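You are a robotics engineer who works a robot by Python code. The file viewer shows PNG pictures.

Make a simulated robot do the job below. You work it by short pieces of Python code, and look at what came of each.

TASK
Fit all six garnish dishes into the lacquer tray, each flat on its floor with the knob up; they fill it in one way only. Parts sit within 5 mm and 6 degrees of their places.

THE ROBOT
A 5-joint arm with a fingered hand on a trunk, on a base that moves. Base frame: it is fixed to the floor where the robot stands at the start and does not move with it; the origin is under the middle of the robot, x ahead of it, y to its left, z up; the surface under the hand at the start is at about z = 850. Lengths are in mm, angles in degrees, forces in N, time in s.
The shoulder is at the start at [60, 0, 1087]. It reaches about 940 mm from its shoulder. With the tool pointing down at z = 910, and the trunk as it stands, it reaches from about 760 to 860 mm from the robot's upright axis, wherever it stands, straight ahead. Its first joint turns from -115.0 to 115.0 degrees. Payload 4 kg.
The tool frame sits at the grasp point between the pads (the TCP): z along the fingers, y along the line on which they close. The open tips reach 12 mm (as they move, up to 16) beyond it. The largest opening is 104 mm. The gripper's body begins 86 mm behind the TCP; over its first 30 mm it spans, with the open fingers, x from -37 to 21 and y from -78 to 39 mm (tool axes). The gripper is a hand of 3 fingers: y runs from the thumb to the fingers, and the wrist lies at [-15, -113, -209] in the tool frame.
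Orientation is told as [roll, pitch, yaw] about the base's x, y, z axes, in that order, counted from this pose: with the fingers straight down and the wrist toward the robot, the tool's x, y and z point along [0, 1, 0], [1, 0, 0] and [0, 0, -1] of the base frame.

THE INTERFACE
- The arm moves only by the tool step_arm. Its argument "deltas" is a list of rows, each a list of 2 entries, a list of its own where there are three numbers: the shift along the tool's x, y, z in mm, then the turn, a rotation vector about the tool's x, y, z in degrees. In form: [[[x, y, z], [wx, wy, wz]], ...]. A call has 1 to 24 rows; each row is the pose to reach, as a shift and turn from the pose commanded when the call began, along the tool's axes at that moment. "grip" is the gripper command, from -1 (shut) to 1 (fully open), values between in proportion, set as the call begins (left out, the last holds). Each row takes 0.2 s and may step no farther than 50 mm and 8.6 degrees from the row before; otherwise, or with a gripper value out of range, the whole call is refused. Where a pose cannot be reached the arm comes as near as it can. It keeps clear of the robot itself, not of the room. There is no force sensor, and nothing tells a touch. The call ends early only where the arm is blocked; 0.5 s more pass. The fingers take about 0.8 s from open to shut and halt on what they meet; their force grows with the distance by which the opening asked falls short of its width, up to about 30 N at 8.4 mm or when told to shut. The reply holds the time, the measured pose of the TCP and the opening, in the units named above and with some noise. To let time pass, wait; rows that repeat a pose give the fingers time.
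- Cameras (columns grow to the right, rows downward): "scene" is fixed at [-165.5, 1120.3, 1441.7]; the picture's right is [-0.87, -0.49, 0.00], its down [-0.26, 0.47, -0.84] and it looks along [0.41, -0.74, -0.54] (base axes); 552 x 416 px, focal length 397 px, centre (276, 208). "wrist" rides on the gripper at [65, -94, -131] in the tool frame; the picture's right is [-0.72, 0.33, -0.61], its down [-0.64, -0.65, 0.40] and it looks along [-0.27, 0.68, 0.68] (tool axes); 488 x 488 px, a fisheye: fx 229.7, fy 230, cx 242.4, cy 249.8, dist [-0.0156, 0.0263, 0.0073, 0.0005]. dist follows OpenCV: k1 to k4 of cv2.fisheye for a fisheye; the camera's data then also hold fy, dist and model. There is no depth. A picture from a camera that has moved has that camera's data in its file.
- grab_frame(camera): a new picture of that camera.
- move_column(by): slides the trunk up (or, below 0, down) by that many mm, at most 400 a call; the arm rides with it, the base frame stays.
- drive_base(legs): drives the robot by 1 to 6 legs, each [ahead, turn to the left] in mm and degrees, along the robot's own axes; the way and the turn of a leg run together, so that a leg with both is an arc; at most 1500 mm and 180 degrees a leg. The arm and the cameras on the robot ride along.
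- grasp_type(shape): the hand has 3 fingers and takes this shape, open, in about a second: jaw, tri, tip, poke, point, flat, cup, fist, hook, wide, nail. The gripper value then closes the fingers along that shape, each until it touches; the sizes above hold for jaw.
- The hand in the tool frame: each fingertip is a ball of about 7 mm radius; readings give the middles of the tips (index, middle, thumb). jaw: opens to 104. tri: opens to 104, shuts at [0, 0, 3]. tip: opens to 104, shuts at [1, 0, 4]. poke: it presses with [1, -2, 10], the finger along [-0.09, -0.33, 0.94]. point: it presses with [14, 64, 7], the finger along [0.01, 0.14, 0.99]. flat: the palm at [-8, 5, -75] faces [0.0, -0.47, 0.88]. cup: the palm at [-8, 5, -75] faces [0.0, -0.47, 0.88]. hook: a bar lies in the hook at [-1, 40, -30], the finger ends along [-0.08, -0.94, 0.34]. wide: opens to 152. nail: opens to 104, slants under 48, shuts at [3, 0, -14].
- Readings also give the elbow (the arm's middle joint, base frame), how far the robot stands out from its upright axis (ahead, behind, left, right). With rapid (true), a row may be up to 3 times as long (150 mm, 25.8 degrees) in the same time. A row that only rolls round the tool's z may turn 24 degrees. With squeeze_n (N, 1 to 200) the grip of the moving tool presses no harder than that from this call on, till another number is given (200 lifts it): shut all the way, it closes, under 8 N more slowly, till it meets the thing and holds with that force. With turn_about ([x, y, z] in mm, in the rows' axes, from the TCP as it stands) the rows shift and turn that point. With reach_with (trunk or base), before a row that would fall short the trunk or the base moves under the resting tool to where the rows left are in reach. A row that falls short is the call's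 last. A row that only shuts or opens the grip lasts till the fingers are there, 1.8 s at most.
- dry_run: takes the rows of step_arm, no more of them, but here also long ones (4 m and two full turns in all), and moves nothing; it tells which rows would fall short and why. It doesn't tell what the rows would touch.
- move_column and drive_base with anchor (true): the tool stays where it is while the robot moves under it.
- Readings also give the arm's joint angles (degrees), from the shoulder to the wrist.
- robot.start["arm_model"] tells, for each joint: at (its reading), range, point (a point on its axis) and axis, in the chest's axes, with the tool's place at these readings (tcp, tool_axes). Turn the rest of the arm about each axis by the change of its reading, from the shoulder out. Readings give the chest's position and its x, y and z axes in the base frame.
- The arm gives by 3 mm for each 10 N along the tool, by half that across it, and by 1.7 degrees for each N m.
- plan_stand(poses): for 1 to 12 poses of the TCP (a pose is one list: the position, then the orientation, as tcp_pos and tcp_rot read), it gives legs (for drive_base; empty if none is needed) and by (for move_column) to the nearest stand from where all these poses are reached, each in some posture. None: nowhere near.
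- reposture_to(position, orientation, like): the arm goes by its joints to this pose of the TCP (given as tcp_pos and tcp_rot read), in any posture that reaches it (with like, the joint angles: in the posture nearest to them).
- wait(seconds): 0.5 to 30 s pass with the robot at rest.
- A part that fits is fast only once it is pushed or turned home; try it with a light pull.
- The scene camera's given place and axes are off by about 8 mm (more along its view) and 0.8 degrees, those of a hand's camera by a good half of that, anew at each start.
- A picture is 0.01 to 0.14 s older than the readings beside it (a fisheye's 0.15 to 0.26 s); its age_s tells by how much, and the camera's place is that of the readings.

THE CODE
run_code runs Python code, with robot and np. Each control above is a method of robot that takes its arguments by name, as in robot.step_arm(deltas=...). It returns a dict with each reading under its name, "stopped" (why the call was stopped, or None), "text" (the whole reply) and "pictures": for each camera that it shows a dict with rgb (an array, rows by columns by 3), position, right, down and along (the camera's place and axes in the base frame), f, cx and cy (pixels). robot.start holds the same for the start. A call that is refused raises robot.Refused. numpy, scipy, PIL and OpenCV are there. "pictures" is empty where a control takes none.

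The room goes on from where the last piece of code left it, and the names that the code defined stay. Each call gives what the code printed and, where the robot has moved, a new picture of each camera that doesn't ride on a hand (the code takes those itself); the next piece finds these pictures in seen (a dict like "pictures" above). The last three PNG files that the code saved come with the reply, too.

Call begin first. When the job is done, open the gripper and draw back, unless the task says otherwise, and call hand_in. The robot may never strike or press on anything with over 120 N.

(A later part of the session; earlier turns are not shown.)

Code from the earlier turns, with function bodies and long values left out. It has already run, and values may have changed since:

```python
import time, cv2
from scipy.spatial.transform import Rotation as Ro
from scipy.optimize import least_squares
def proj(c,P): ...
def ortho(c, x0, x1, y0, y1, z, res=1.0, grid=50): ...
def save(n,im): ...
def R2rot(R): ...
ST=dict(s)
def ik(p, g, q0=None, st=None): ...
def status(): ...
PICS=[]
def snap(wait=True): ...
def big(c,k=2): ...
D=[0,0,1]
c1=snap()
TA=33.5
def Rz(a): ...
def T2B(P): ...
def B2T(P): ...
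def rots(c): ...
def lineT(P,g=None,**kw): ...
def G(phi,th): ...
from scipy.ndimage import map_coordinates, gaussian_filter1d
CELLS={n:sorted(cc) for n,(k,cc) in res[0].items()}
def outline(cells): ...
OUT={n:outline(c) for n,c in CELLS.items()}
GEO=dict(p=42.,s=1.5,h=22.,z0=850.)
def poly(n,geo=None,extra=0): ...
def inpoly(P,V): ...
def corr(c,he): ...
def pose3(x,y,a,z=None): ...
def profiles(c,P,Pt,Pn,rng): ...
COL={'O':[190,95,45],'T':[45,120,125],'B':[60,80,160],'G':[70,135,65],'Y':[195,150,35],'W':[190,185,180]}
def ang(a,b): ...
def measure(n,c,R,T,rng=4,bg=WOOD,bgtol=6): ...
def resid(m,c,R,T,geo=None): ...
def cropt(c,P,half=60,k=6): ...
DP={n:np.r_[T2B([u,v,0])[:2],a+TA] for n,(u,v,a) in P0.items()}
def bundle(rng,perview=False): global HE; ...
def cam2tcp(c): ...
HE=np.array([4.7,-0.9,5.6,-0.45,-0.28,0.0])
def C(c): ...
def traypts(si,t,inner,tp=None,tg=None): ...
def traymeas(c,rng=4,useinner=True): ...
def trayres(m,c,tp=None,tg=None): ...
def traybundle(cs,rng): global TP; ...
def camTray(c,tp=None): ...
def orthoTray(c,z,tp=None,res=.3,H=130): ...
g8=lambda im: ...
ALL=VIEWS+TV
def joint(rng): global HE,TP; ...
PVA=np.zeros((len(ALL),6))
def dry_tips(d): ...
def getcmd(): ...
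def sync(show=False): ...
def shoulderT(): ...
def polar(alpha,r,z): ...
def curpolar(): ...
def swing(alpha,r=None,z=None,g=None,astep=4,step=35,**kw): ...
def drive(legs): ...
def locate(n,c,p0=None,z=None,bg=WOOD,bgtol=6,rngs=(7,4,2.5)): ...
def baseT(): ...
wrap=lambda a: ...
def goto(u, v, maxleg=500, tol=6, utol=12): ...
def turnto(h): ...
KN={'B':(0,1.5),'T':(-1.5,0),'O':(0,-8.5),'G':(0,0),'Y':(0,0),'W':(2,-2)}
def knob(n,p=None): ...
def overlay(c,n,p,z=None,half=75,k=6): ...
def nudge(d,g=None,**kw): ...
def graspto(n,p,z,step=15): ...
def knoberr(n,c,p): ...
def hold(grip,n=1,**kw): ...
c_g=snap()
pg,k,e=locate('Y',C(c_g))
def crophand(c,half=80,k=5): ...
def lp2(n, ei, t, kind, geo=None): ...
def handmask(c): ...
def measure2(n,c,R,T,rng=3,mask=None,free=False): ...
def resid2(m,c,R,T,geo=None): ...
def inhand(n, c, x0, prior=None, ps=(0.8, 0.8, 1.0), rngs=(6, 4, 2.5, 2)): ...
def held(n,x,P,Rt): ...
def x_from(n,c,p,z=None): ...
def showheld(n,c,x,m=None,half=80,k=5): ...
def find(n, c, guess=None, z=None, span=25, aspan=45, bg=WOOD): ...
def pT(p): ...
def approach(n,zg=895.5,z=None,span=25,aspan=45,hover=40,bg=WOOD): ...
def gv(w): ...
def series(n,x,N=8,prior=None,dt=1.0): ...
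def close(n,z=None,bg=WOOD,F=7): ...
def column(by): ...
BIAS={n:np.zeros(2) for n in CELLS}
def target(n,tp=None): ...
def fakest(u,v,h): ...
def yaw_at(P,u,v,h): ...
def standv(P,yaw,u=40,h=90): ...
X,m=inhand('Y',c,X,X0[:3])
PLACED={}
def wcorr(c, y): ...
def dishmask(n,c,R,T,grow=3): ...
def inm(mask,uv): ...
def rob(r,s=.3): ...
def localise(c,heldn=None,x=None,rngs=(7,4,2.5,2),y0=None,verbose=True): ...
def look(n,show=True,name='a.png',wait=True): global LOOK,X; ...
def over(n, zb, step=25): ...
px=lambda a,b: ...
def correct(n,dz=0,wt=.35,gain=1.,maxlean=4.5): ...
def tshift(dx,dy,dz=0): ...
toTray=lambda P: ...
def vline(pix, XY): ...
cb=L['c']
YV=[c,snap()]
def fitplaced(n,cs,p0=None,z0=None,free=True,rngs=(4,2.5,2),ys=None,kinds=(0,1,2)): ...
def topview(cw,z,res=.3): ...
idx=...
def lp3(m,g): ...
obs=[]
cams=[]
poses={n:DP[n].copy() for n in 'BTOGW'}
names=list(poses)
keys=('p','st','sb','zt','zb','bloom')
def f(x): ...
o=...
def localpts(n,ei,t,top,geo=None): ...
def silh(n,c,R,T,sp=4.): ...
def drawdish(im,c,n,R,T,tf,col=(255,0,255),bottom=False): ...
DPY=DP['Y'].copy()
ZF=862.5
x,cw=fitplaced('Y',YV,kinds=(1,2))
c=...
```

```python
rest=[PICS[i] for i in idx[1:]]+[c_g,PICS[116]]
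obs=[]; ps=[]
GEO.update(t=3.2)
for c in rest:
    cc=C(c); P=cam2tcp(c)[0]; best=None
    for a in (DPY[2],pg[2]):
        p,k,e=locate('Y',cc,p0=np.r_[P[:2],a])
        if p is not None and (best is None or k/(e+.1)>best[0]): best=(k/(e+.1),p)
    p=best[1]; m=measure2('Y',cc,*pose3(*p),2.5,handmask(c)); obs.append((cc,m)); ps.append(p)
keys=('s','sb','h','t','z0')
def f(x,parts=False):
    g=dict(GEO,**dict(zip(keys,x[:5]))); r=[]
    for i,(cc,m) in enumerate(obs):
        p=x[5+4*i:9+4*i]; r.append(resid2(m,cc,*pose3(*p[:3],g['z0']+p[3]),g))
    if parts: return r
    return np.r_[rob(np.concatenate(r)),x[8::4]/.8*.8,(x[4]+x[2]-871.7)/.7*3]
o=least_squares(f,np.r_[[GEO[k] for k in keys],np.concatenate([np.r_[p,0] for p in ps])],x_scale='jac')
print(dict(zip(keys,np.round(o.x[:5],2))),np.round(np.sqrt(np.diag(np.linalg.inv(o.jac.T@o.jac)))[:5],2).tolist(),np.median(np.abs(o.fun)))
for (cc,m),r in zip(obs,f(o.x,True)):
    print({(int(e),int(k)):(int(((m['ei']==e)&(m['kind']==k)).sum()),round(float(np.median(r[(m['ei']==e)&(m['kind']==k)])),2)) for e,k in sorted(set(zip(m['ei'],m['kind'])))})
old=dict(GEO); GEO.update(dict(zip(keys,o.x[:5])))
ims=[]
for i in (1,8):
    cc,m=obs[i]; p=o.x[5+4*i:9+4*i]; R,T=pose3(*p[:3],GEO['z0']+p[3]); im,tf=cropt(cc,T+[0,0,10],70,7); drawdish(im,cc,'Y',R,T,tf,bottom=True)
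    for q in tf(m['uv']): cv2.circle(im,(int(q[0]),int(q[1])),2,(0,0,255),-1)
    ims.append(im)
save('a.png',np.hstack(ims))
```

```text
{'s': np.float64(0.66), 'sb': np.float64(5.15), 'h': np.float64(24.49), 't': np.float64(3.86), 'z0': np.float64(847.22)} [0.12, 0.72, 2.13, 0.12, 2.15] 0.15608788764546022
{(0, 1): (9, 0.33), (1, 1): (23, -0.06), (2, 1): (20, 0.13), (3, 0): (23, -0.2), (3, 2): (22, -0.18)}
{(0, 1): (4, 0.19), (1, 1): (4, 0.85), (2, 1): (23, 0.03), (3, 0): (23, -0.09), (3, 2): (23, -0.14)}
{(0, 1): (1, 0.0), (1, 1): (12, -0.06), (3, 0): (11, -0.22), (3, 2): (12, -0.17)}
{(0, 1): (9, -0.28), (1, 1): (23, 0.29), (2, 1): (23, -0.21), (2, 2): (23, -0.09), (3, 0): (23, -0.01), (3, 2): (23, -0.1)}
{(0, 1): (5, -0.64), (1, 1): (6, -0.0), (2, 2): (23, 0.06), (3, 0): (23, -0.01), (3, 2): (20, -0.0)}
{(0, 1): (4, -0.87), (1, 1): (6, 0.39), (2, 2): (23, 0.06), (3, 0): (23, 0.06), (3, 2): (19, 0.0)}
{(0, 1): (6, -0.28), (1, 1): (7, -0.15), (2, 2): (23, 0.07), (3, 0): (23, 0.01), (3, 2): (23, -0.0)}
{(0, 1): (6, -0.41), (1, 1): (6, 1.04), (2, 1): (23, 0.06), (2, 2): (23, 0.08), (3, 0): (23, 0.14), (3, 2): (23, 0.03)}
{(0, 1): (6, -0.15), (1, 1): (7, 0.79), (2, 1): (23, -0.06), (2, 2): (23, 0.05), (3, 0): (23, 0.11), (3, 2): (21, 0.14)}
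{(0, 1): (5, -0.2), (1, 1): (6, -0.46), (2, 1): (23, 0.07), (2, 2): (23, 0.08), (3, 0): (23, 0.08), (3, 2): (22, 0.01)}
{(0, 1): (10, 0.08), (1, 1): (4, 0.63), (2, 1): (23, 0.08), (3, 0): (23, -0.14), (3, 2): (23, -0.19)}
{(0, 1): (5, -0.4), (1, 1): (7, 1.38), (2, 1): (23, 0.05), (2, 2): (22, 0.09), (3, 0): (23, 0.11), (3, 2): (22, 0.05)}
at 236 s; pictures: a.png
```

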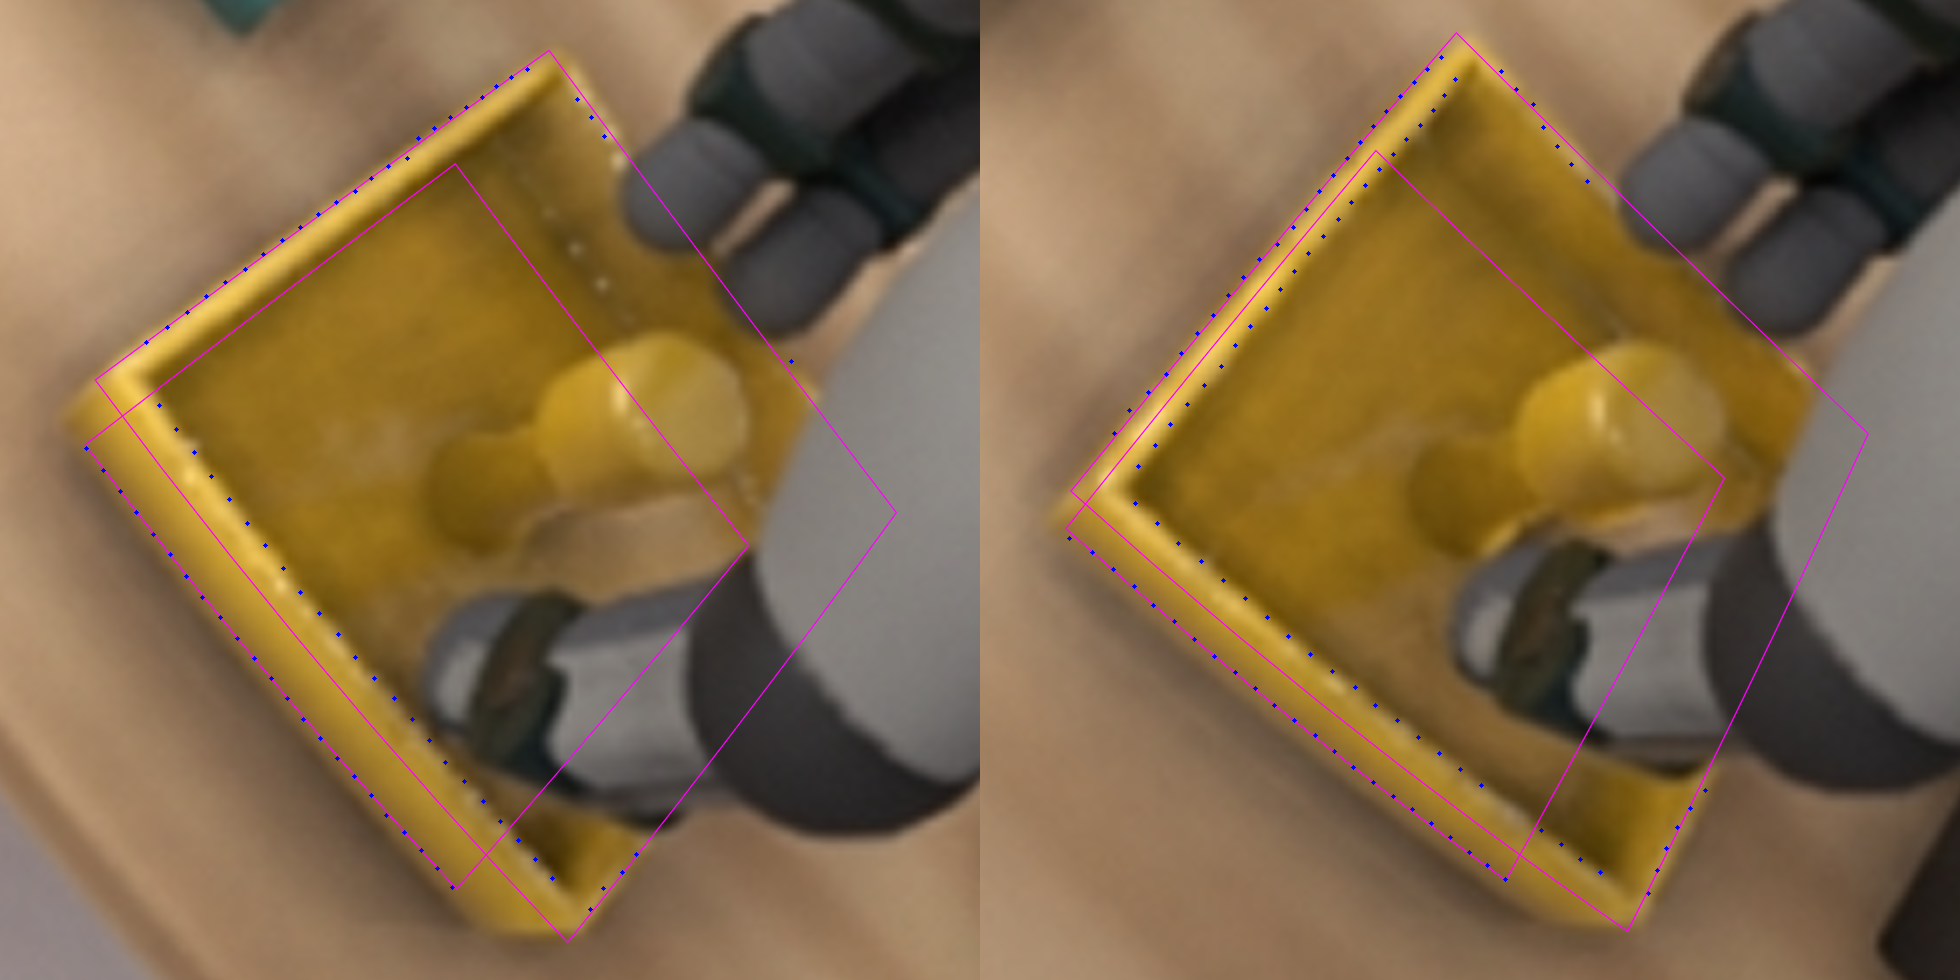

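```python
GEO.update(old); GEO.update(p=40.0,s=0.8,sb=0.8,h=15.5,z0=856.2,t=3.6)
def silh(n,c,R,T,sp=4.):
    V=poly(n); nr=OUT[n][1]; cl=R.T@(c['position']-T); ei=[];tt=[];top=[]
    for i in range(len(V)):
        L=np.linalg.norm(V[(i+1)%len(V)]-V[i]); ts=np.arange(5,L-4.9,sp)/L
        f=(cl[:2]-V[i])@nr[i]
        if 6<f/cl[2]*170<38: continue     # wall seen edge-on: the foot is not reliable
        ei+=[i]*len(ts); tt+=list(ts); top+=[0 if f/cl[2]*170>6 else 1]*len(ts)
    ei=np.array(ei);tt=np.array(tt);top=np.array(top); P=localpts(n,ei,tt,top)
    Q=P.copy(); Q[:,:2]+=nr[ei]*3; ok=np.ones(len(P),bool)
    for z in np.linspace(0,GEO['h'],6):
        Xq=Q+(cl-Q)*((z-Q[:,2])/(cl[2]-Q[:,2]))[:,None]; ok&=~inpoly(Xq,V)
    return ei[ok],tt[ok],top[ok]
obs=[]
for c,p in zip(rest,ps): cc=C(c); obs.append((cc,measure2('Y',cc,*pose3(*p),2.5,handmask(c))))
keys=('s','h','t','z0')
def f(x,parts=False):
    g=dict(GEO,**dict(zip(keys,x[:4]))); g['sb']=g['s']; r=[]
    for i,(cc,m) in enumerate(obs):
        p=x[4+4*i:8+4*i]; r.append(resid2(m,cc,*pose3(*p[:3],g['z0']+p[3]),g))
    if parts: return r
    return np.r_[rob(np.concatenate(r)),x[7::4]/.8*.8,(x[3]+x[1]-872.2)/1.]
o=least_squares(f,np.r_[[GEO[k] for k in keys],np.concatenate([np.r_[p,0] for p in ps])],x_scale='jac')
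print(dict(zip(keys,np.round(o.x[:4],2))),np.round(np.sqrt(np.diag(np.linalg.inv(o.jac.T@o.jac)))[:4],2).tolist(),np.median(np.abs(o.fun)))
GEO.update(dict(zip(keys,o.x[:4]))); GEO['sb']=GEO['s']
HK=891-GEO['z0']; ZF=GEO['z0']+10.5
ims=[]
for i in (1,8):
    cc,m=obs[i]; p=o.x[4+4*i:8+4*i]; R,T=pose3(*p[:3],GEO['z0']+p[3]); im,tf=cropt(cc,T+[0,0,10],70,7); drawdish(im,cc,'Y',R,T,tf,bottom=True)
    for q in tf(m['uv']): cv2.circle(im,(int(q[0]),int(q[1])),2,(0,0,255),-1)
    ims.append(im)
save('a.png',np.hstack(ims))
for c in (c_g,PICS[116]):
    p,k,e=locate('Y',C(c),p0=pg if c is c_g else DPY); x0=x_from('Y',c,p); print(x0); inhand('Y',c,x0,ps=(.8,.8,1.))
Xs,m=inhand('Y',cb,X,[-1.8,.6,1.],ps=(.8,.8,1.))
x,cw=fitplaced('Y',YV); x,cw=fitplaced('Y',YV,kinds=(1,2))
```

```text
{'s': np.float64(1.49), 'h': np.float64(15.11), 't': np.float64(2.47), 'z0': np.float64(857.34)} [0.29, 1.14, 0.38, 1.54] 0.17419603842382414
[ -2.2  -0.5   3.4   0.    0.  -19.7]
inhand Y [-2.25, 0.1, 2.85, 0.88, 1.92, -19.87] sd [0.4, 0.3, 0.5, 0.9, 0.5, 0.4] n [23 36 22] med 0.15
[-1.6  0.8  1.6  0.   0.  -4.7]
inhand Y [-1.67, 1.44, 2.8, -1.59, 0.8, -5.46] sd [0.3, 0.2, 0.6, 1.0, 0.5, 0.4] n [23 12 42] med 0.13
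inhand Y [-2.24, -0.4, 0.14, 1.96, 5.28, -6.99] sd [0.2, 0.3, 0.6, 0.8, 0.6, 0.4] n [23 12 41] med 0.25
Y off [-0.3 -1.2] yaw -0.1 z 868.6 tilt [-0.6  2. ] t,s [3.37, 0.66] n [77, 92, 91, 45] med 0.23
Y off [ 0.7 -1.5] yaw 0.1 z 867.7 tilt [-0.2  2.1] t,s [2.83, 0.66] n [54, 74, 67, 53] med 0.2
at 236 s; pictures: a.png
```

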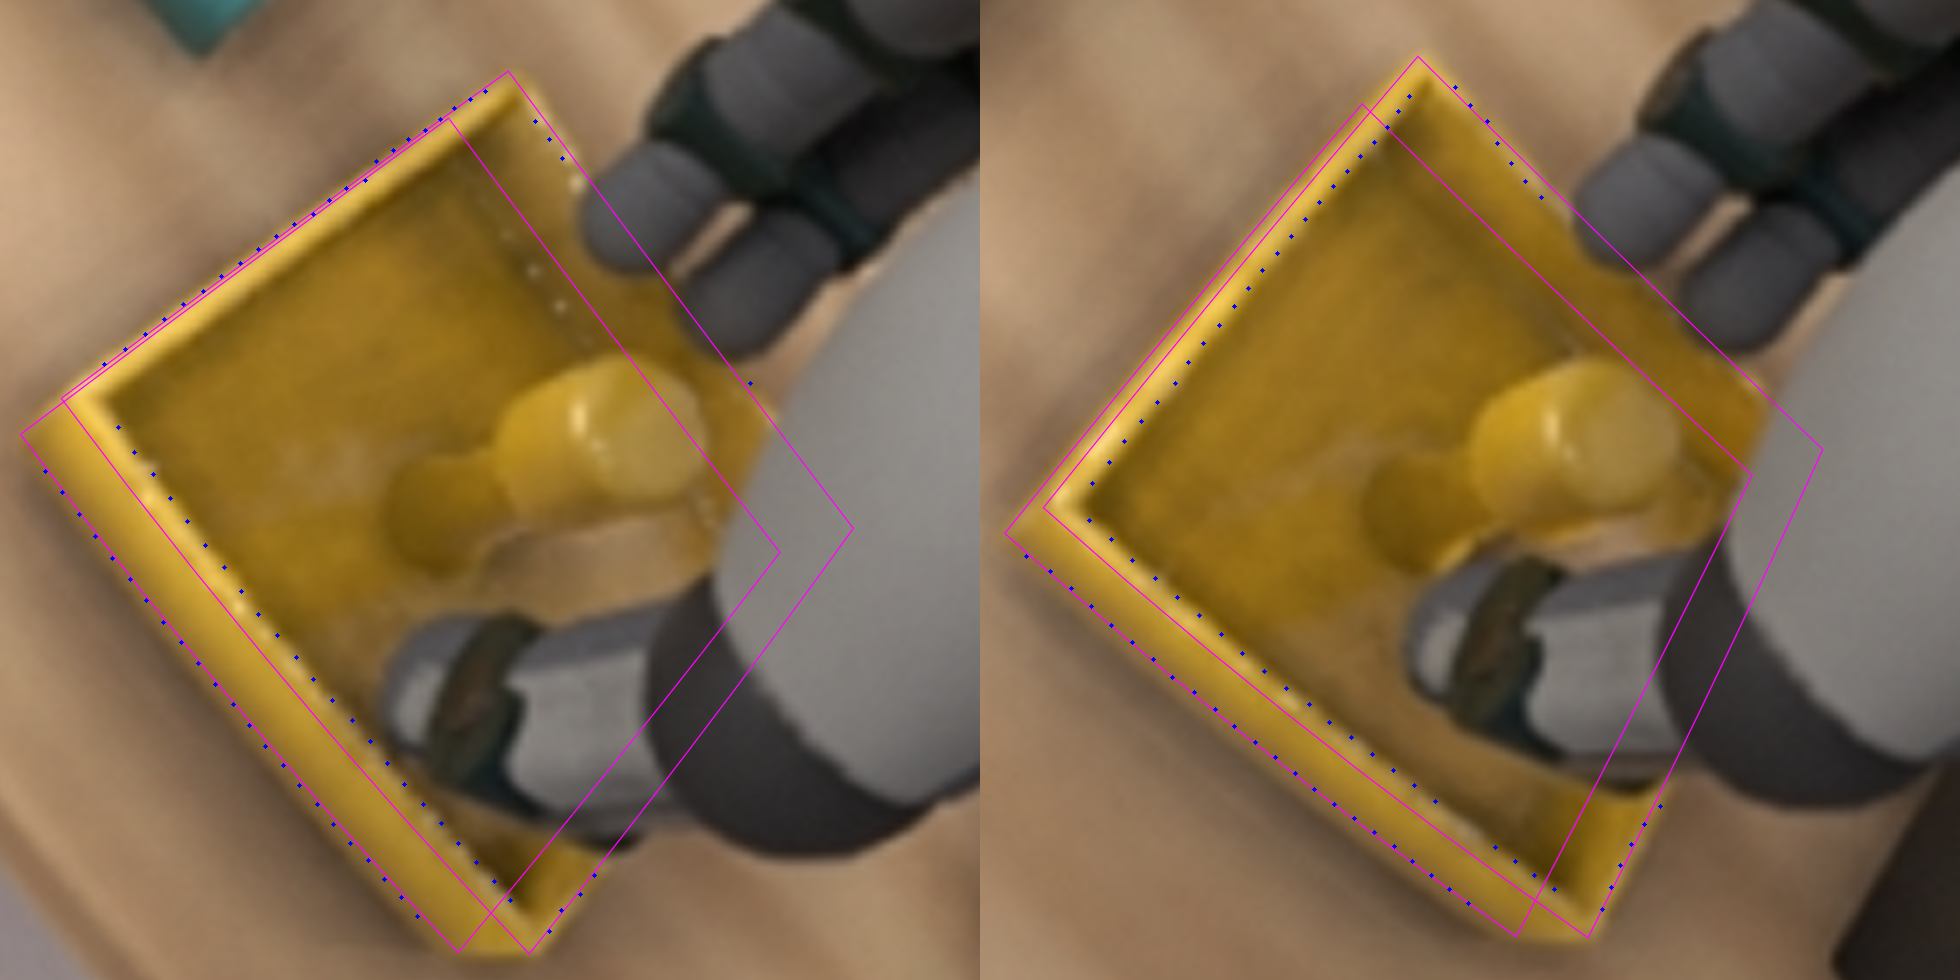

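```python
GEO.update(s=1.15,sb=1.15,h=16.,t=2.9,z0=856.3); HK=891-GEO['z0']; ZF=866.8
x,cw=fitplaced('Y',YV,free=False); PLACED['Y']=np.r_[x[:2],x[5]]
lineT([560,-480,1060],D); column(1087.5-ST['chest position'][2]); swing(25,440,1160,grip=gv(47)); c=snap()
def drawcyl(im,cc,uv0,r,z0,z1,k):
    a=np.linspace(0,2*np.pi,30)
    for z in (z0,z1): cv2.polylines(im,[np.int32(proj(cc,T2B(np.c_[uv0[0]+r*np.cos(a),uv0[1]+r*np.sin(a),np.full(30,z)]))*k+(k-1)/2)],True,(255,0,0),1)
ims=[]
for c_ in (c,c1):
    im=big(c_,2); drawcyl(im,C(c_),(522,-185),22,980,1045,2); drawdish(im,C(c_),'W',*pose3(*DP['W']),lambda uv:uv*2+.5); ims.append(im)
save('a.png',np.hstack(ims))
goto(35,-865); swing(0,430,1160); 
st=fakest(360,-865,0); K=knob('W'); K[2]=894; q,R,e=ik(K,D,[-70,40,80,20,0],st); print(q,e,R2rot(R)[2]-TA,'cam',B2T(K+R@[65,-94,-131]),'wrist',B2T(K+R@[-15,-113,-209]))
```

```text
Y off [ 0.9 -1.2] yaw 0.3 z 866.8 tilt [-0.  0.] t,s [3.41, 0.68] n [71, 98, 91, 61] med 0.27
drove [[-259.3, 0.0]] -> [  33.6 -860.6   89.7] None [286.0, 286.0, 326.0, 466.0]
[-69.9  52.2  71.5  19.3  -0. ] 2.872295021370909e-13 69.90541082949983 cam [ 560.  -249.4 1025. ] wrist [ 628.6 -294.7 1103. ]
at 246 s; pictures: scene, a.png
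```

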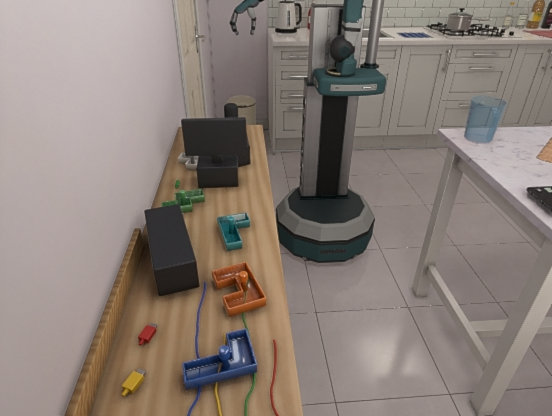

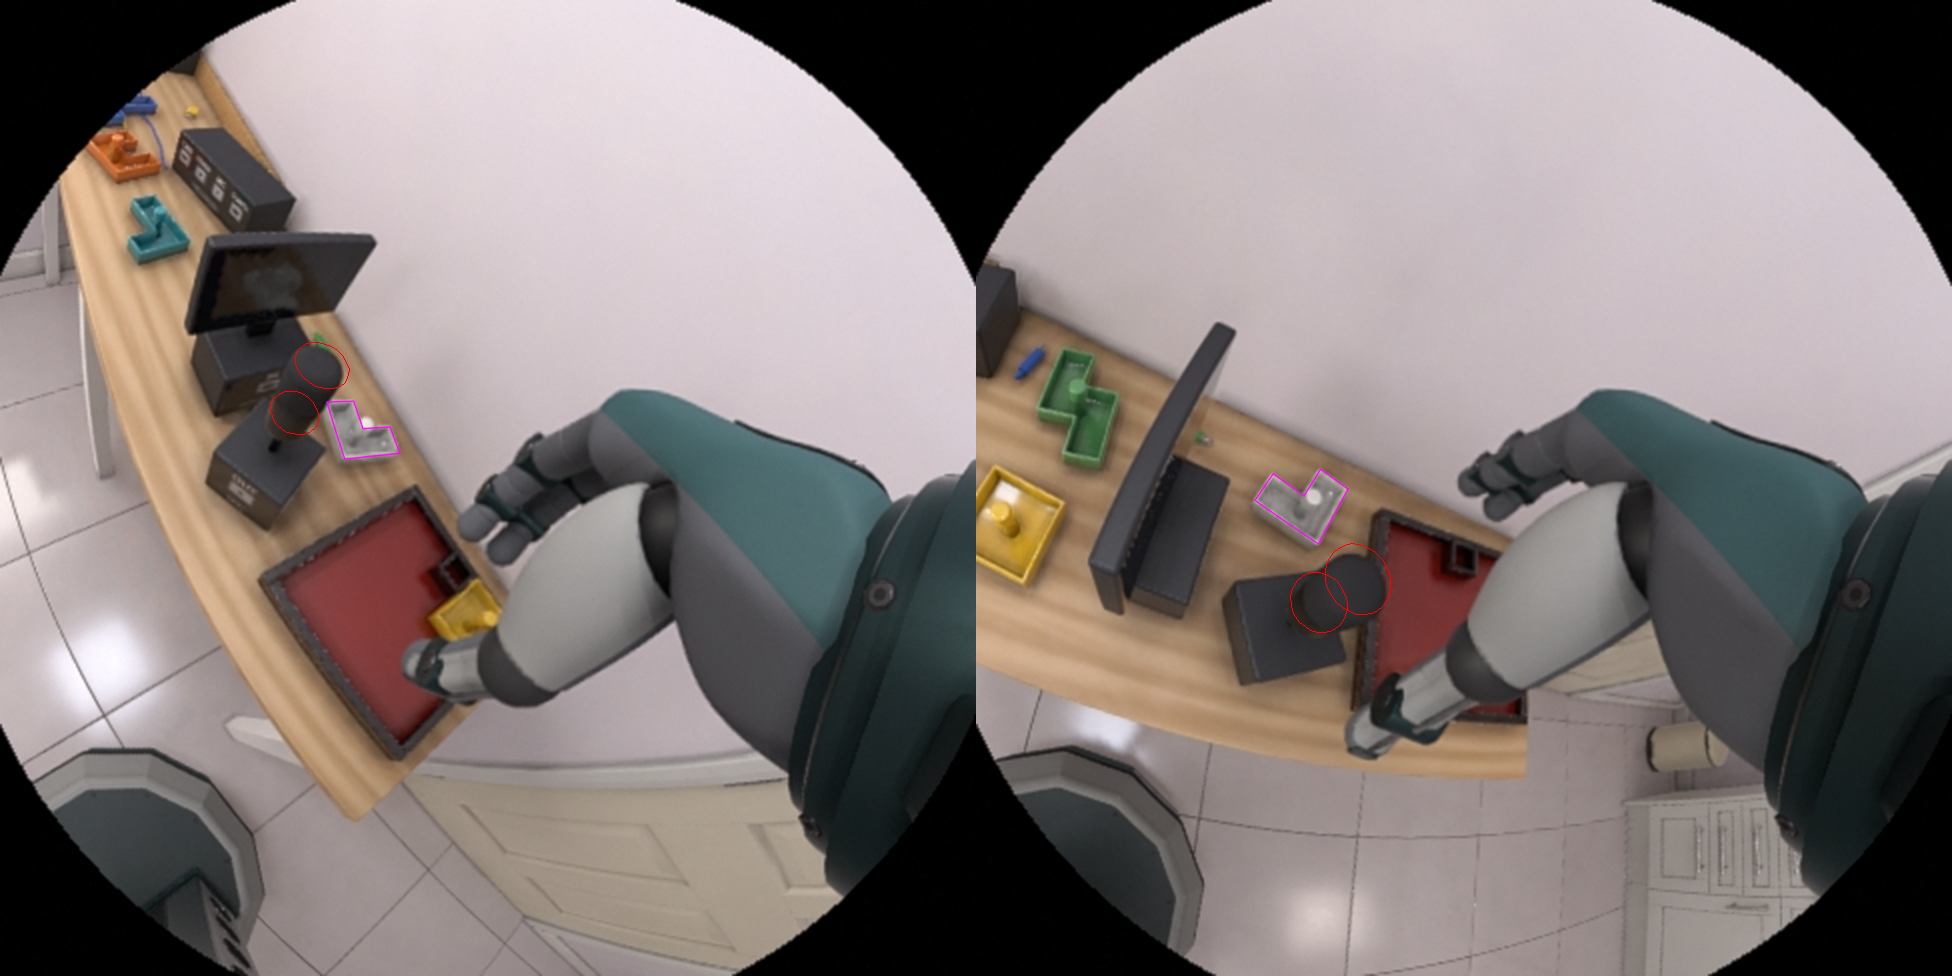

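```python
swing(90,430,1160); turnto(0); swing(88,430,1160)
drive([[250,0]]); c=snap(); print(baseT()); 
drive([[360-baseT()[0],0]]); c2_=snap(); status()
save('a.png',np.hstack([big(c),big(c2_)]))
```

```text
drove [[0.0, -89.7]] -> [  35.7 -860.2   -1.7] None [557.0, 286.0, 326.0, 326.0]
drove [[250, 0]] -> [ 289.  -868.1   -1.8] None [286.0, 286.0, 498.0, 326.0]
[ 290.  -867.7   -1.8]
drove [[70.0, 0.0]] -> [ 360.9 -871.6   -1.8] None [286.0, 286.0, 498.0, 326.0]
t 264.5 tcp [ 607.3 -127.2 1161.7] rot [ -0.1   0.1 119.4] err [-1.  -0.6  0.4] [0.1 0.  0.1] w 44.9 q [-87.5 -11.8 117.2  37.8  -0.2] base [782.2, -523.4, 31.7] chestz 1089.9
at 264 s; pictures: scene, a.png
```

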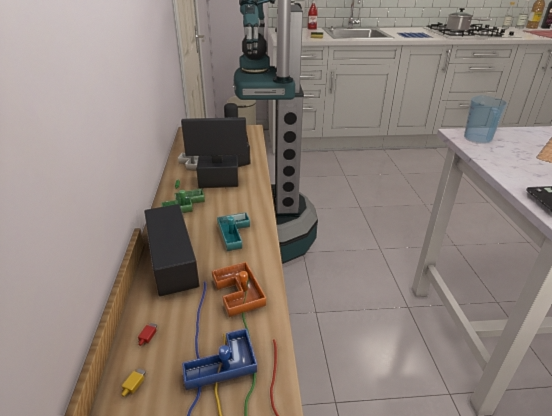

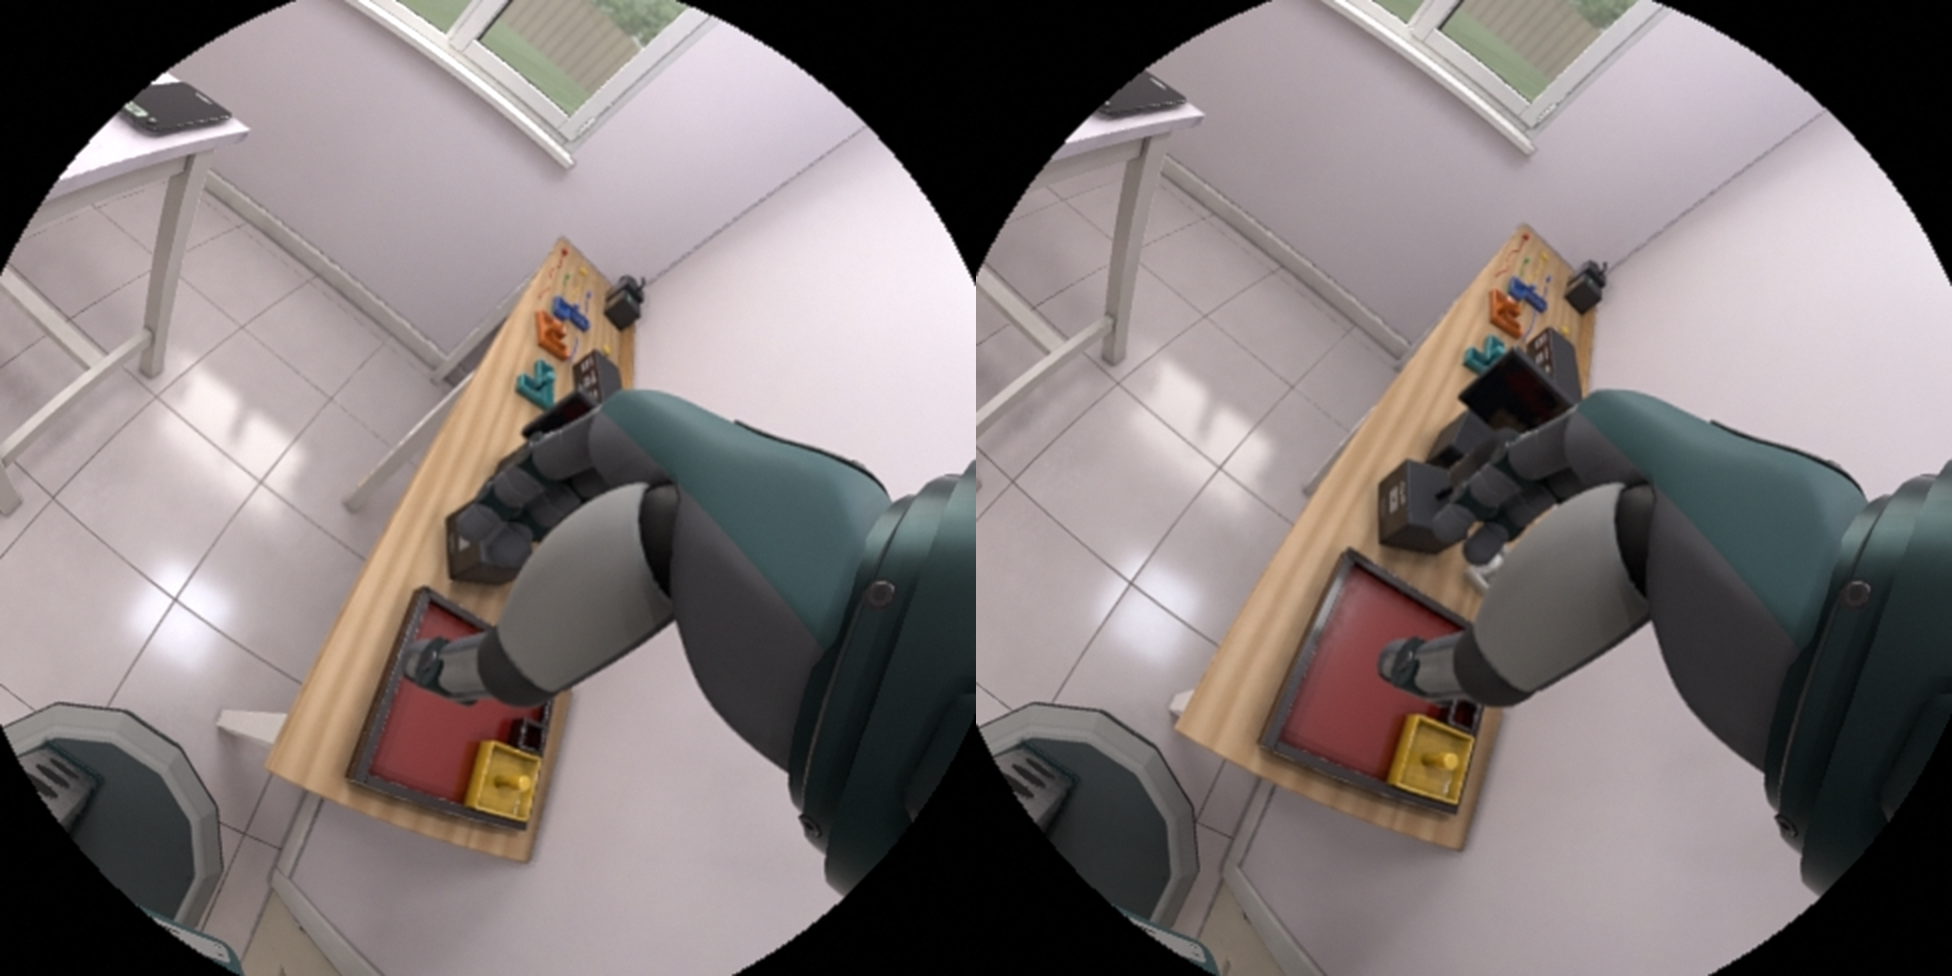

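```python
lineT([620,-330,1150],D); lineT([645,-240,1000],D); c=snap(); p,k,e=find('W',c,span=15,aspan=12); print(pT(p),k,e); DP['W']=p
graspto('W',p,950,15); c2_=snap(); p,k,e=locate('W',C(c2_)); print(pT(p),k,e); status()
save('a.png',np.hstack([big(c),big(c2_)])); save('b.png',overlay(c2_,'W',p))
```

```text
[ 656.8 -175.9 -103.4] 34 0.06120786112690063
[ 656.2 -180.7 -103.1] 18 0.04892039026276343
t 270.8 tcp [642.5 211.2 948.9] rot [ -0.1   0.2 103.7] err [ 0.6 -0.6 -1.1] [-0.2 -0.1 -0.2] w 44.9 q [-72.2  50.3  65.3  27.6   0.1] base [782.1, -523.4, 31.7] chestz 1089.9
at 271 s; pictures: scene, a.png, b.png
```

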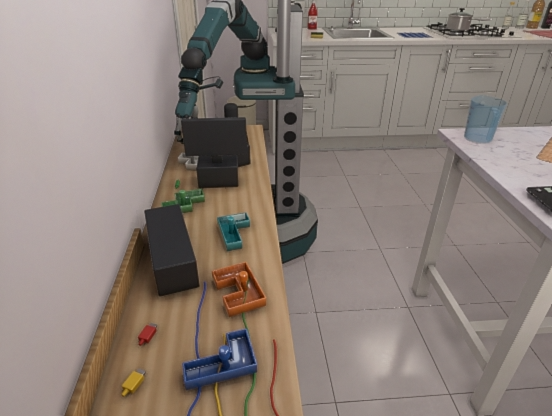

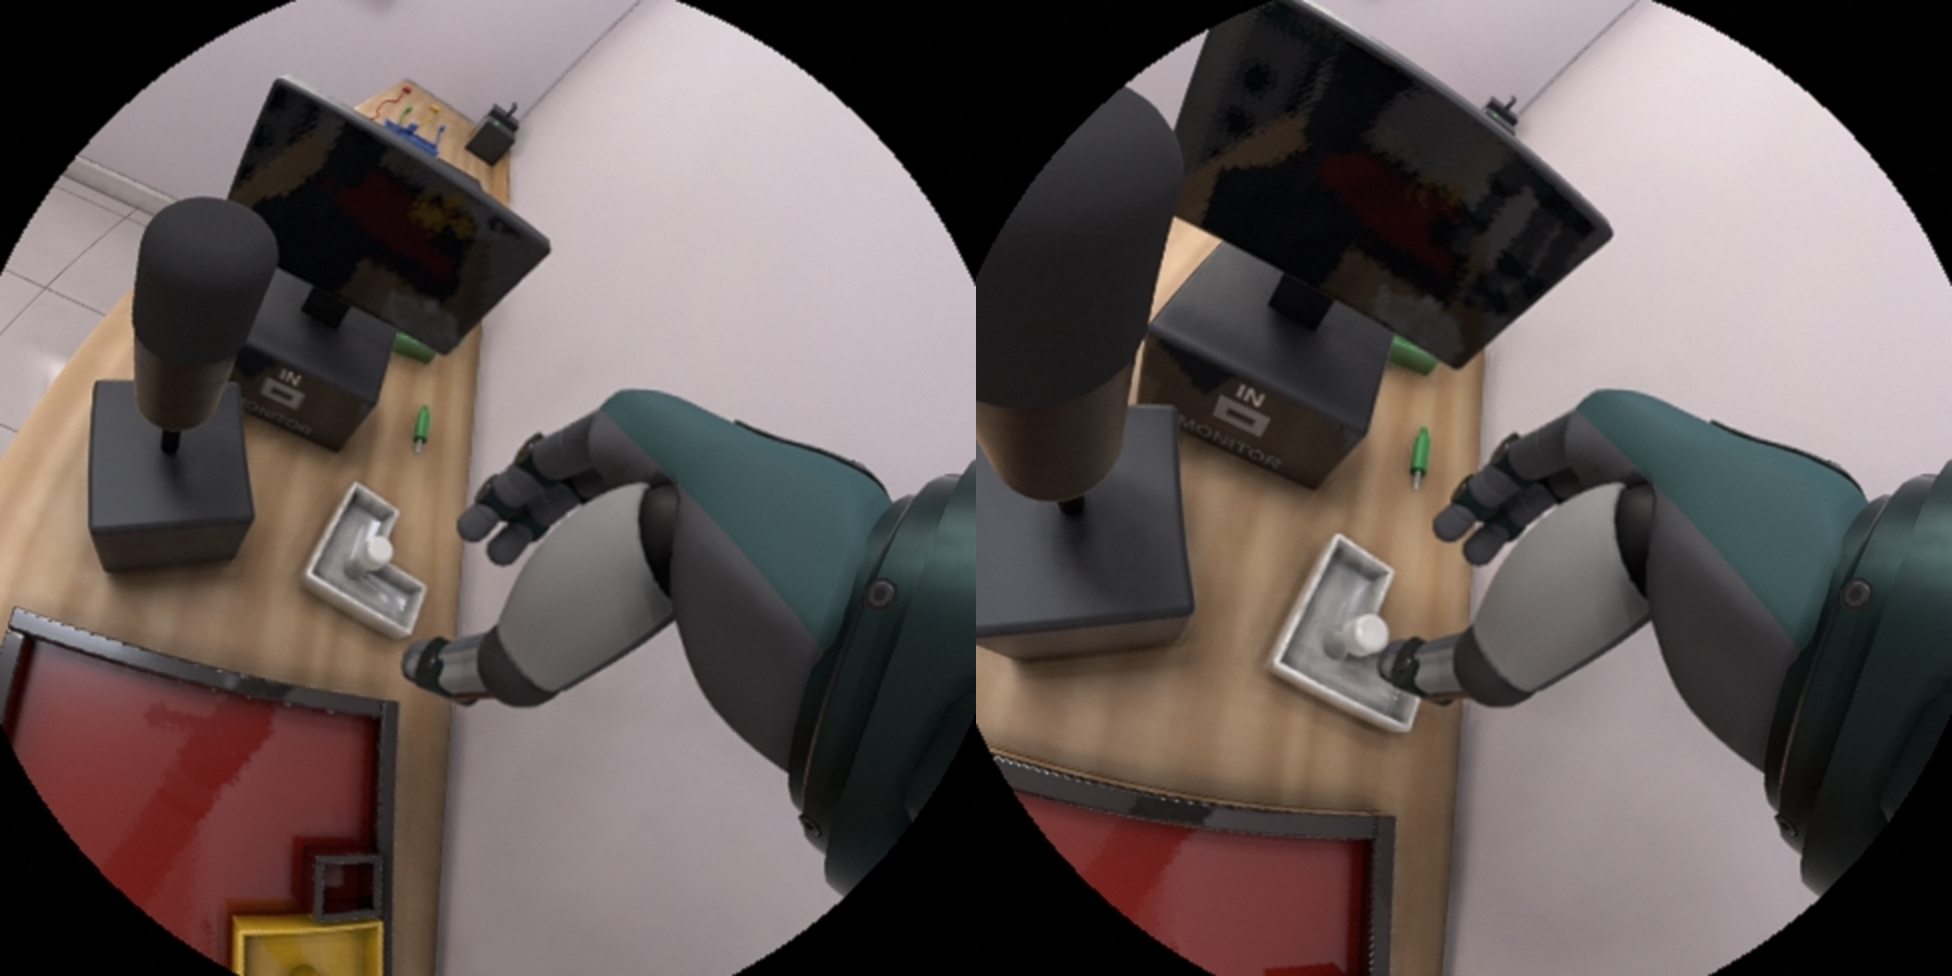

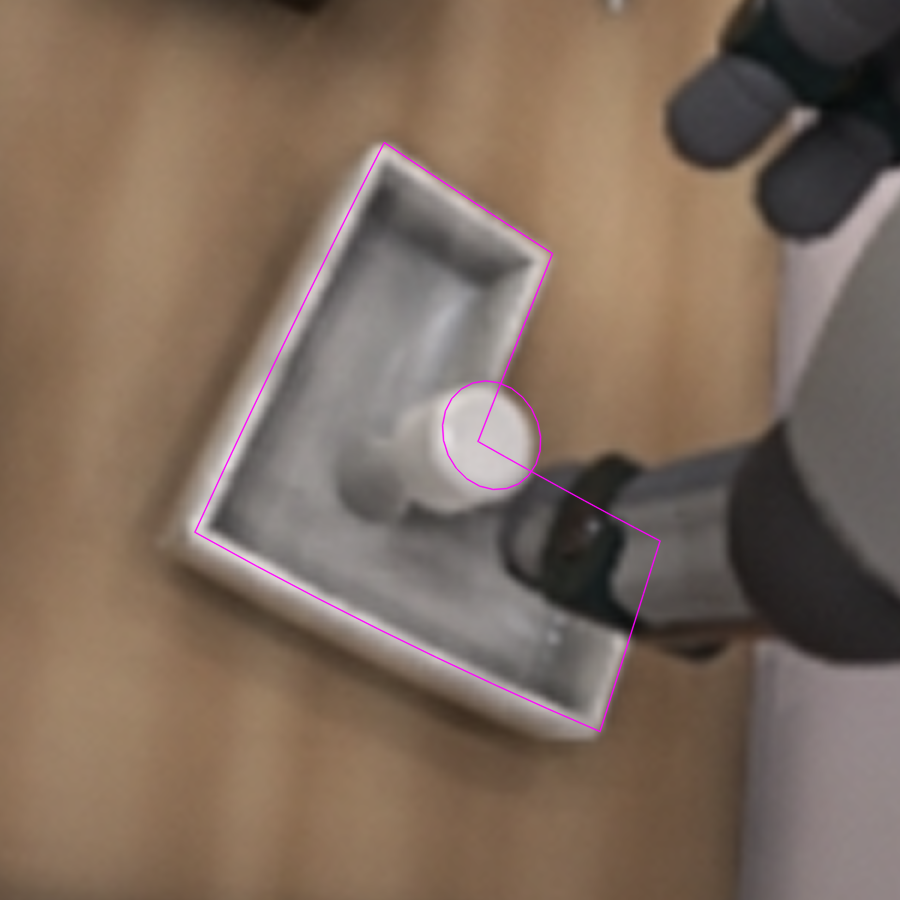

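```python
def lp2(n,ei,t,kind,geo=None):
    # kind 0 bottom outer, 1 top outer, 2 top inner, 3 middle of the rim
    geo=geo or GEO; P=localpts(n,ei,t,(kind>0)*1.,geo); P[:,:2]-=OUT[n][1][ei]*(((kind==2)+.5*(kind==3))*geo['t'])[:,None]; return P
def ridge(n,c,R,T,rng=3,mask=None):
    V=poly(n); nrm=OUT[n][1]; cl=R.T@(c['position']-T); E=[];TT=[]
    for i in range(len(V)):
        L=np.linalg.norm(V[(i+1)%len(V)]-V[i]); ts=np.arange(6,L-5.9,3.)/L; E.append(np.full(len(ts),i)); TT.append(ts)
    ei,tt=map(np.concatenate,(E,TT)); kind=np.full(len(ei),3); P=lp2(n,ei,tt,kind)
    nr=np.c_[nrm[ei],np.zeros(len(ei))]; tg=np.c_[-nr[:,1],nr[:,0],nr[:,2]]
    uv,nn,ts,pr=profiles(c,P@R.T+T,(P+tg)@R.T+T,(P+nr)@R.T+T,rng)
    i=np.array(COL[n],float); w={'W':[.3,.5,.8],'Y':[.6,.8,0],'O':[1,.2,0],'B':[-.2,.2,1],'T':[-.3,.65,.7],'G':[-.25,1,0]}[n]
    g=-gaussian_filter1d(pr@np.array(w),5.,axis=1,order=2,mode='nearest')*16; g2=g.copy(); g2[:,np.abs(ts)>rng]=-1e9; k=g2.argmax(1); ar=np.arange(len(k))
    a,b,d=g[ar,k-1],g[ar,k],g[ar,k+1]; off=ts[k]+.25*np.clip(.5*(a-d)/(a-2*b+d-1e-9),-1,1)
    ok=(b>3)&(ang(pr[ar,k],i)<14)&(pr[ar,k].sum(1)>.7*i.sum())&(np.abs(off)<rng-.2)&(np.hypot(uv[:,0]-244,uv[:,1]-248)<255)&(uv.min(1)>6)&(uv.max(1)<481)
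    kuv=proj(c,np.array([[*KN[n],z] for z in (18,26,34,41)])@R.T+T); kr=230*11/np.linalg.norm(cl-[0,0,35])
    ok&=np.linalg.norm(uv[:,None]-kuv[None],axis=2).min(1)>kr
    if mask is not None: ok&=~inm(mask,uv)
    return dict(n=n,ei=ei[ok],t=tt[ok],kind=kind[ok],uv=(uv+nn*off[:,None])[ok],nn=nn[ok])
def cat(a,b): return {k:(np.concatenate([a[k],b[k]]) if k!='n' else a[k]) for k in a}
def sel(m,ok): return {k:(v[ok] if k!='n' else v) for k,v in m.items()}
def locate(n,c,p0=None,z=None,bg=None,bgtol=6,rngs=(6,4,2.5)):
    p=np.array(DP[n] if p0 is None else p0,float); mk=handmask(dict(c,**c.get('raw',{}))) if 'st' in c else None
    for rng in rngs:
        m=ridge(n,c,*pose3(*p,z),rng,mk); m2=measure2(n,c,*pose3(*p,z),rng,mk); m=cat(m,sel(m2,m2['kind']==1))
        if len(m['ei'])<12: return None,0,0
        o=least_squares(lambda x:resid2(m,c,*pose3(*x,z)),p,loss='soft_l1',f_scale=.4); p=o.x
    return p,len(m['ei']),np.median(np.abs(o.fun))
def C(c):
    d=corr(c,HE); d['raw']={k:c[k] for k in ('position','right','down','along')}; return d
def knobfit(c,K,ztop):
    K=np.array(K[:2],float); a=np.linspace(0,2*np.pi,36,endpoint=False); rd=np.c_[np.cos(a),np.sin(a),0*a]; tg=np.c_[-np.sin(a),np.cos(a),0*a]
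    for rng in (3,2):
        P=np.r_[K,ztop]+8.3*rd; uv,nn,ts,pr=profiles(c,P,P+tg,P+rd,rng); g=np.linalg.norm(gaussian_filter1d(pr,2.5,axis=1,order=1),axis=2); g[:,np.abs(ts)>rng]=0
        k=g.argmax(1); q=uv+nn*ts[k][:,None]; w=np.minimum(g.max(1)*4/10,1)
        K=least_squares(lambda K:w*((proj(c,np.r_[K,ztop]+8.3*rd)-q)*nn).sum(1),K,loss='soft_l1',f_scale=.3).x
    return K
for n,cs in (('B',[ALL[v] for v in (5,6,11)]),('T',[ALL[v] for v in (2,7,9)]+[PICS[23]]),('O',[ALL[v] for v in (5,6,7,10,11)]),('G',[ALL[v] for v in (1,2,9)]),('W',[ALL[v] for v in (0,1,12)]+[c,c2_]),('Y',[PICS[24],PICS[25]])):
    out=[]
    for c_ in cs:
        cc=C(c_); p,k,e=locate(n,cc,p0=pg if n=='Y' else None); K=knobfit(cc,knob(n,p),GEO['z0']+41.3)
        out.append((np.round(Rz(p[2])[:2,:2].T@(K-p[:2]),1).tolist(),k,round(float(e),2)))
    print(n,out)
p,k,e=locate('W',C(c2_)); print(pT(p),k,e); save('a.png',overlay(c2_,'W',p))
```

```text
B [([-1.0, 1.3], 93, 0.23), ([-1.4, -0.2], 79, 0.18), ([-1.6, 0.7], 78, 0.24)]
T [([-1.8, 0.1], 135, 0.29), ([-2.0, -0.5], 167, 0.44), ([-1.9, -0.9], 162, 0.27), ([-2.2, 1.1], 129, 0.37)]
O [([0.0, -8.6], 184, 0.22), ([-0.1, -9.0], 178, 0.34), ([0.9, -9.1], 175, 0.33), ([-0.3, -8.6], 196, 0.42), ([0.1, -8.7], 199, 0.31)]
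G [([-1.6, -0.8], 120, 0.27), ([-1.2, 0.7], 135, 0.35), ([-1.8, 2.1], 124, 0.33)]
W [([2.6, -3.8], 100, 0.36), ([1.7, -3.5], 129, 0.3), ([2.9, -2.6], 114, 0.46), ([3.5, -2.5], 110, 0.43), ([3.1, -2.4], 87, 0.53)]
Y [([-0.6, 0.0], 125, 0.25), ([-1.2, 0.1], 78, 0.19)]
[ 654.9 -181.6 -103.9] 87 0.5310894169680415
at 271 s; pictures: a.png
```

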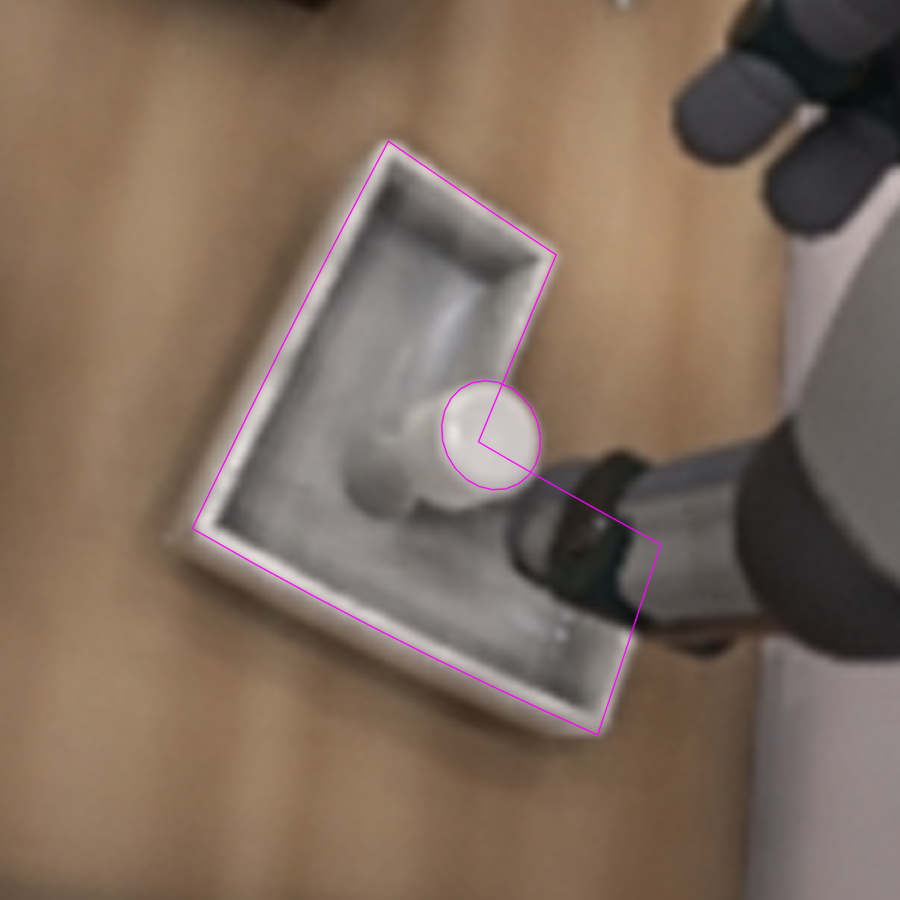

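```python
KN.update(B=(0,2.3),T=(-2.3,0),O=(0,-8.7),W=(2.6,-2.6))
GEO.update(p=40.0,s=0.7,sb=1.9,h=17.,t=3.0,z0=855.3); HK=891-GEO['z0']; ZF=865.8
for n,cs in (('T',[ALL[v] for v in (7,9)]+[PICS[23]]),('O',[ALL[v] for v in (5,10,11)]),('W',[c,c2_]),('Y',[PICS[24],PICS[25]])):
    rr={0:[],1:[],2:[],3:[]}
    for c_ in cs:
        cc=C(c_); p,k,e=locate(n,cc,p0=pg if n=='Y' else None); m=cat(ridge(n,cc,*pose3(*p),2.5,handmask(c_)),measure2(n,cc,*pose3(*p),2.5,handmask(c_))); r=-resid2(m,cc,*pose3(*p))
        for k in rr: rr[k]+=list(r[m['kind']==k])
    print(n,{k:(len(v),round(float(np.median(v)),2) if len(v) else None) for k,v in rr.items()})
def inhand(n,c,x0,prior=None,ps=(.7,.7,1.0),rngs=(6,4,2.5,2)):
    cc=C(c); P,Rt=cam2tcp(c); mask=handmask(c); x=np.array(x0,float); prior=x[:3].copy() if prior is None else np.array(prior,float)
    for rng in rngs:
        m2=measure2(n,cc,*held(n,x,P,Rt),rng,mask); m=cat(ridge(n,cc,*held(n,x,P,Rt),rng,mask),sel(m2,m2['kind']<2)); wt=np.choose(m['kind'],[.5,.6,0,1.])
        f=lambda x:np.r_[wt*rob(resid2(m,cc,*held(n,x,P,Rt))),(x[:3]-prior)/ps*1.,x[3:5]/3*1.]
        o=least_squares(f,x); x=o.x
    sd=np.sqrt(np.diag(np.linalg.inv(o.jac.T@o.jac)))
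    print('inhand',n,np.round(x,1).tolist(),'sd',np.round(sd,1).tolist(),'n',np.bincount(m['kind'],minlength=4),'med',round(float(np.median(np.abs(o.fun[:-5]))),2))
    return x,m
DP['W']=locate('W',C(c2_))[0]
c=approach('W',zg=894,span=6,aspan=4,hover=25); save('a.png',overlay(c,'W',DP['W']))
X0,c=close('W'); X,m=inhand('W',c,X0); save('b.png',showheld('W',c,X,m))
```

```text
T {0: (80, -0.98), 1: (166, 0.13), 2: (114, 0.06), 3: (301, 0.05)}
O {0: (120, -0.15), 1: (229, -0.64), 2: (132, 0.35), 3: (356, -0.09)}
W {0: (23, -2.25), 1: (57, 0.35), 2: (92, 0.06), 3: (145, 0.1)}
Y {0: (46, 0.58), 1: (81, -0.4), 2: (44, -0.01), 3: (126, -0.05)}
found W [ 655.2 -181.3 -103.4] 90 0.15
hover [ 655.8 -181.5 -103.6] 77 0.3 moved [ 0.6  0.2 -0.2]
down [ 654.  -180.  -103.3] 39 0.19 knob err [-0.8  0.6 -0. ] dz 0.7
  knob err [ 1.4 -1.2 -0. ] 892.8172857975206
closed 11.5 [[6.0, 12.3, 4.2], [-11.2, 12.4, 3.7], [0.0, -13.2, 2.6]]
shift on closing [ 0.1  0.6 -0.8]
x0 [  -0.9    0.4    1.7    0.     0.  -174.4] tcp z 892.7468086169499
inhand W [-0.9, 0.5, 1.7, -0.0, -0.1, -174.4] sd [0.4, 0.3, 0.9, 1.4, 0.8, 0.5] n [ 1  7  0 51] med 0.05
at 278 s; pictures: scene, a.png, b.png
```

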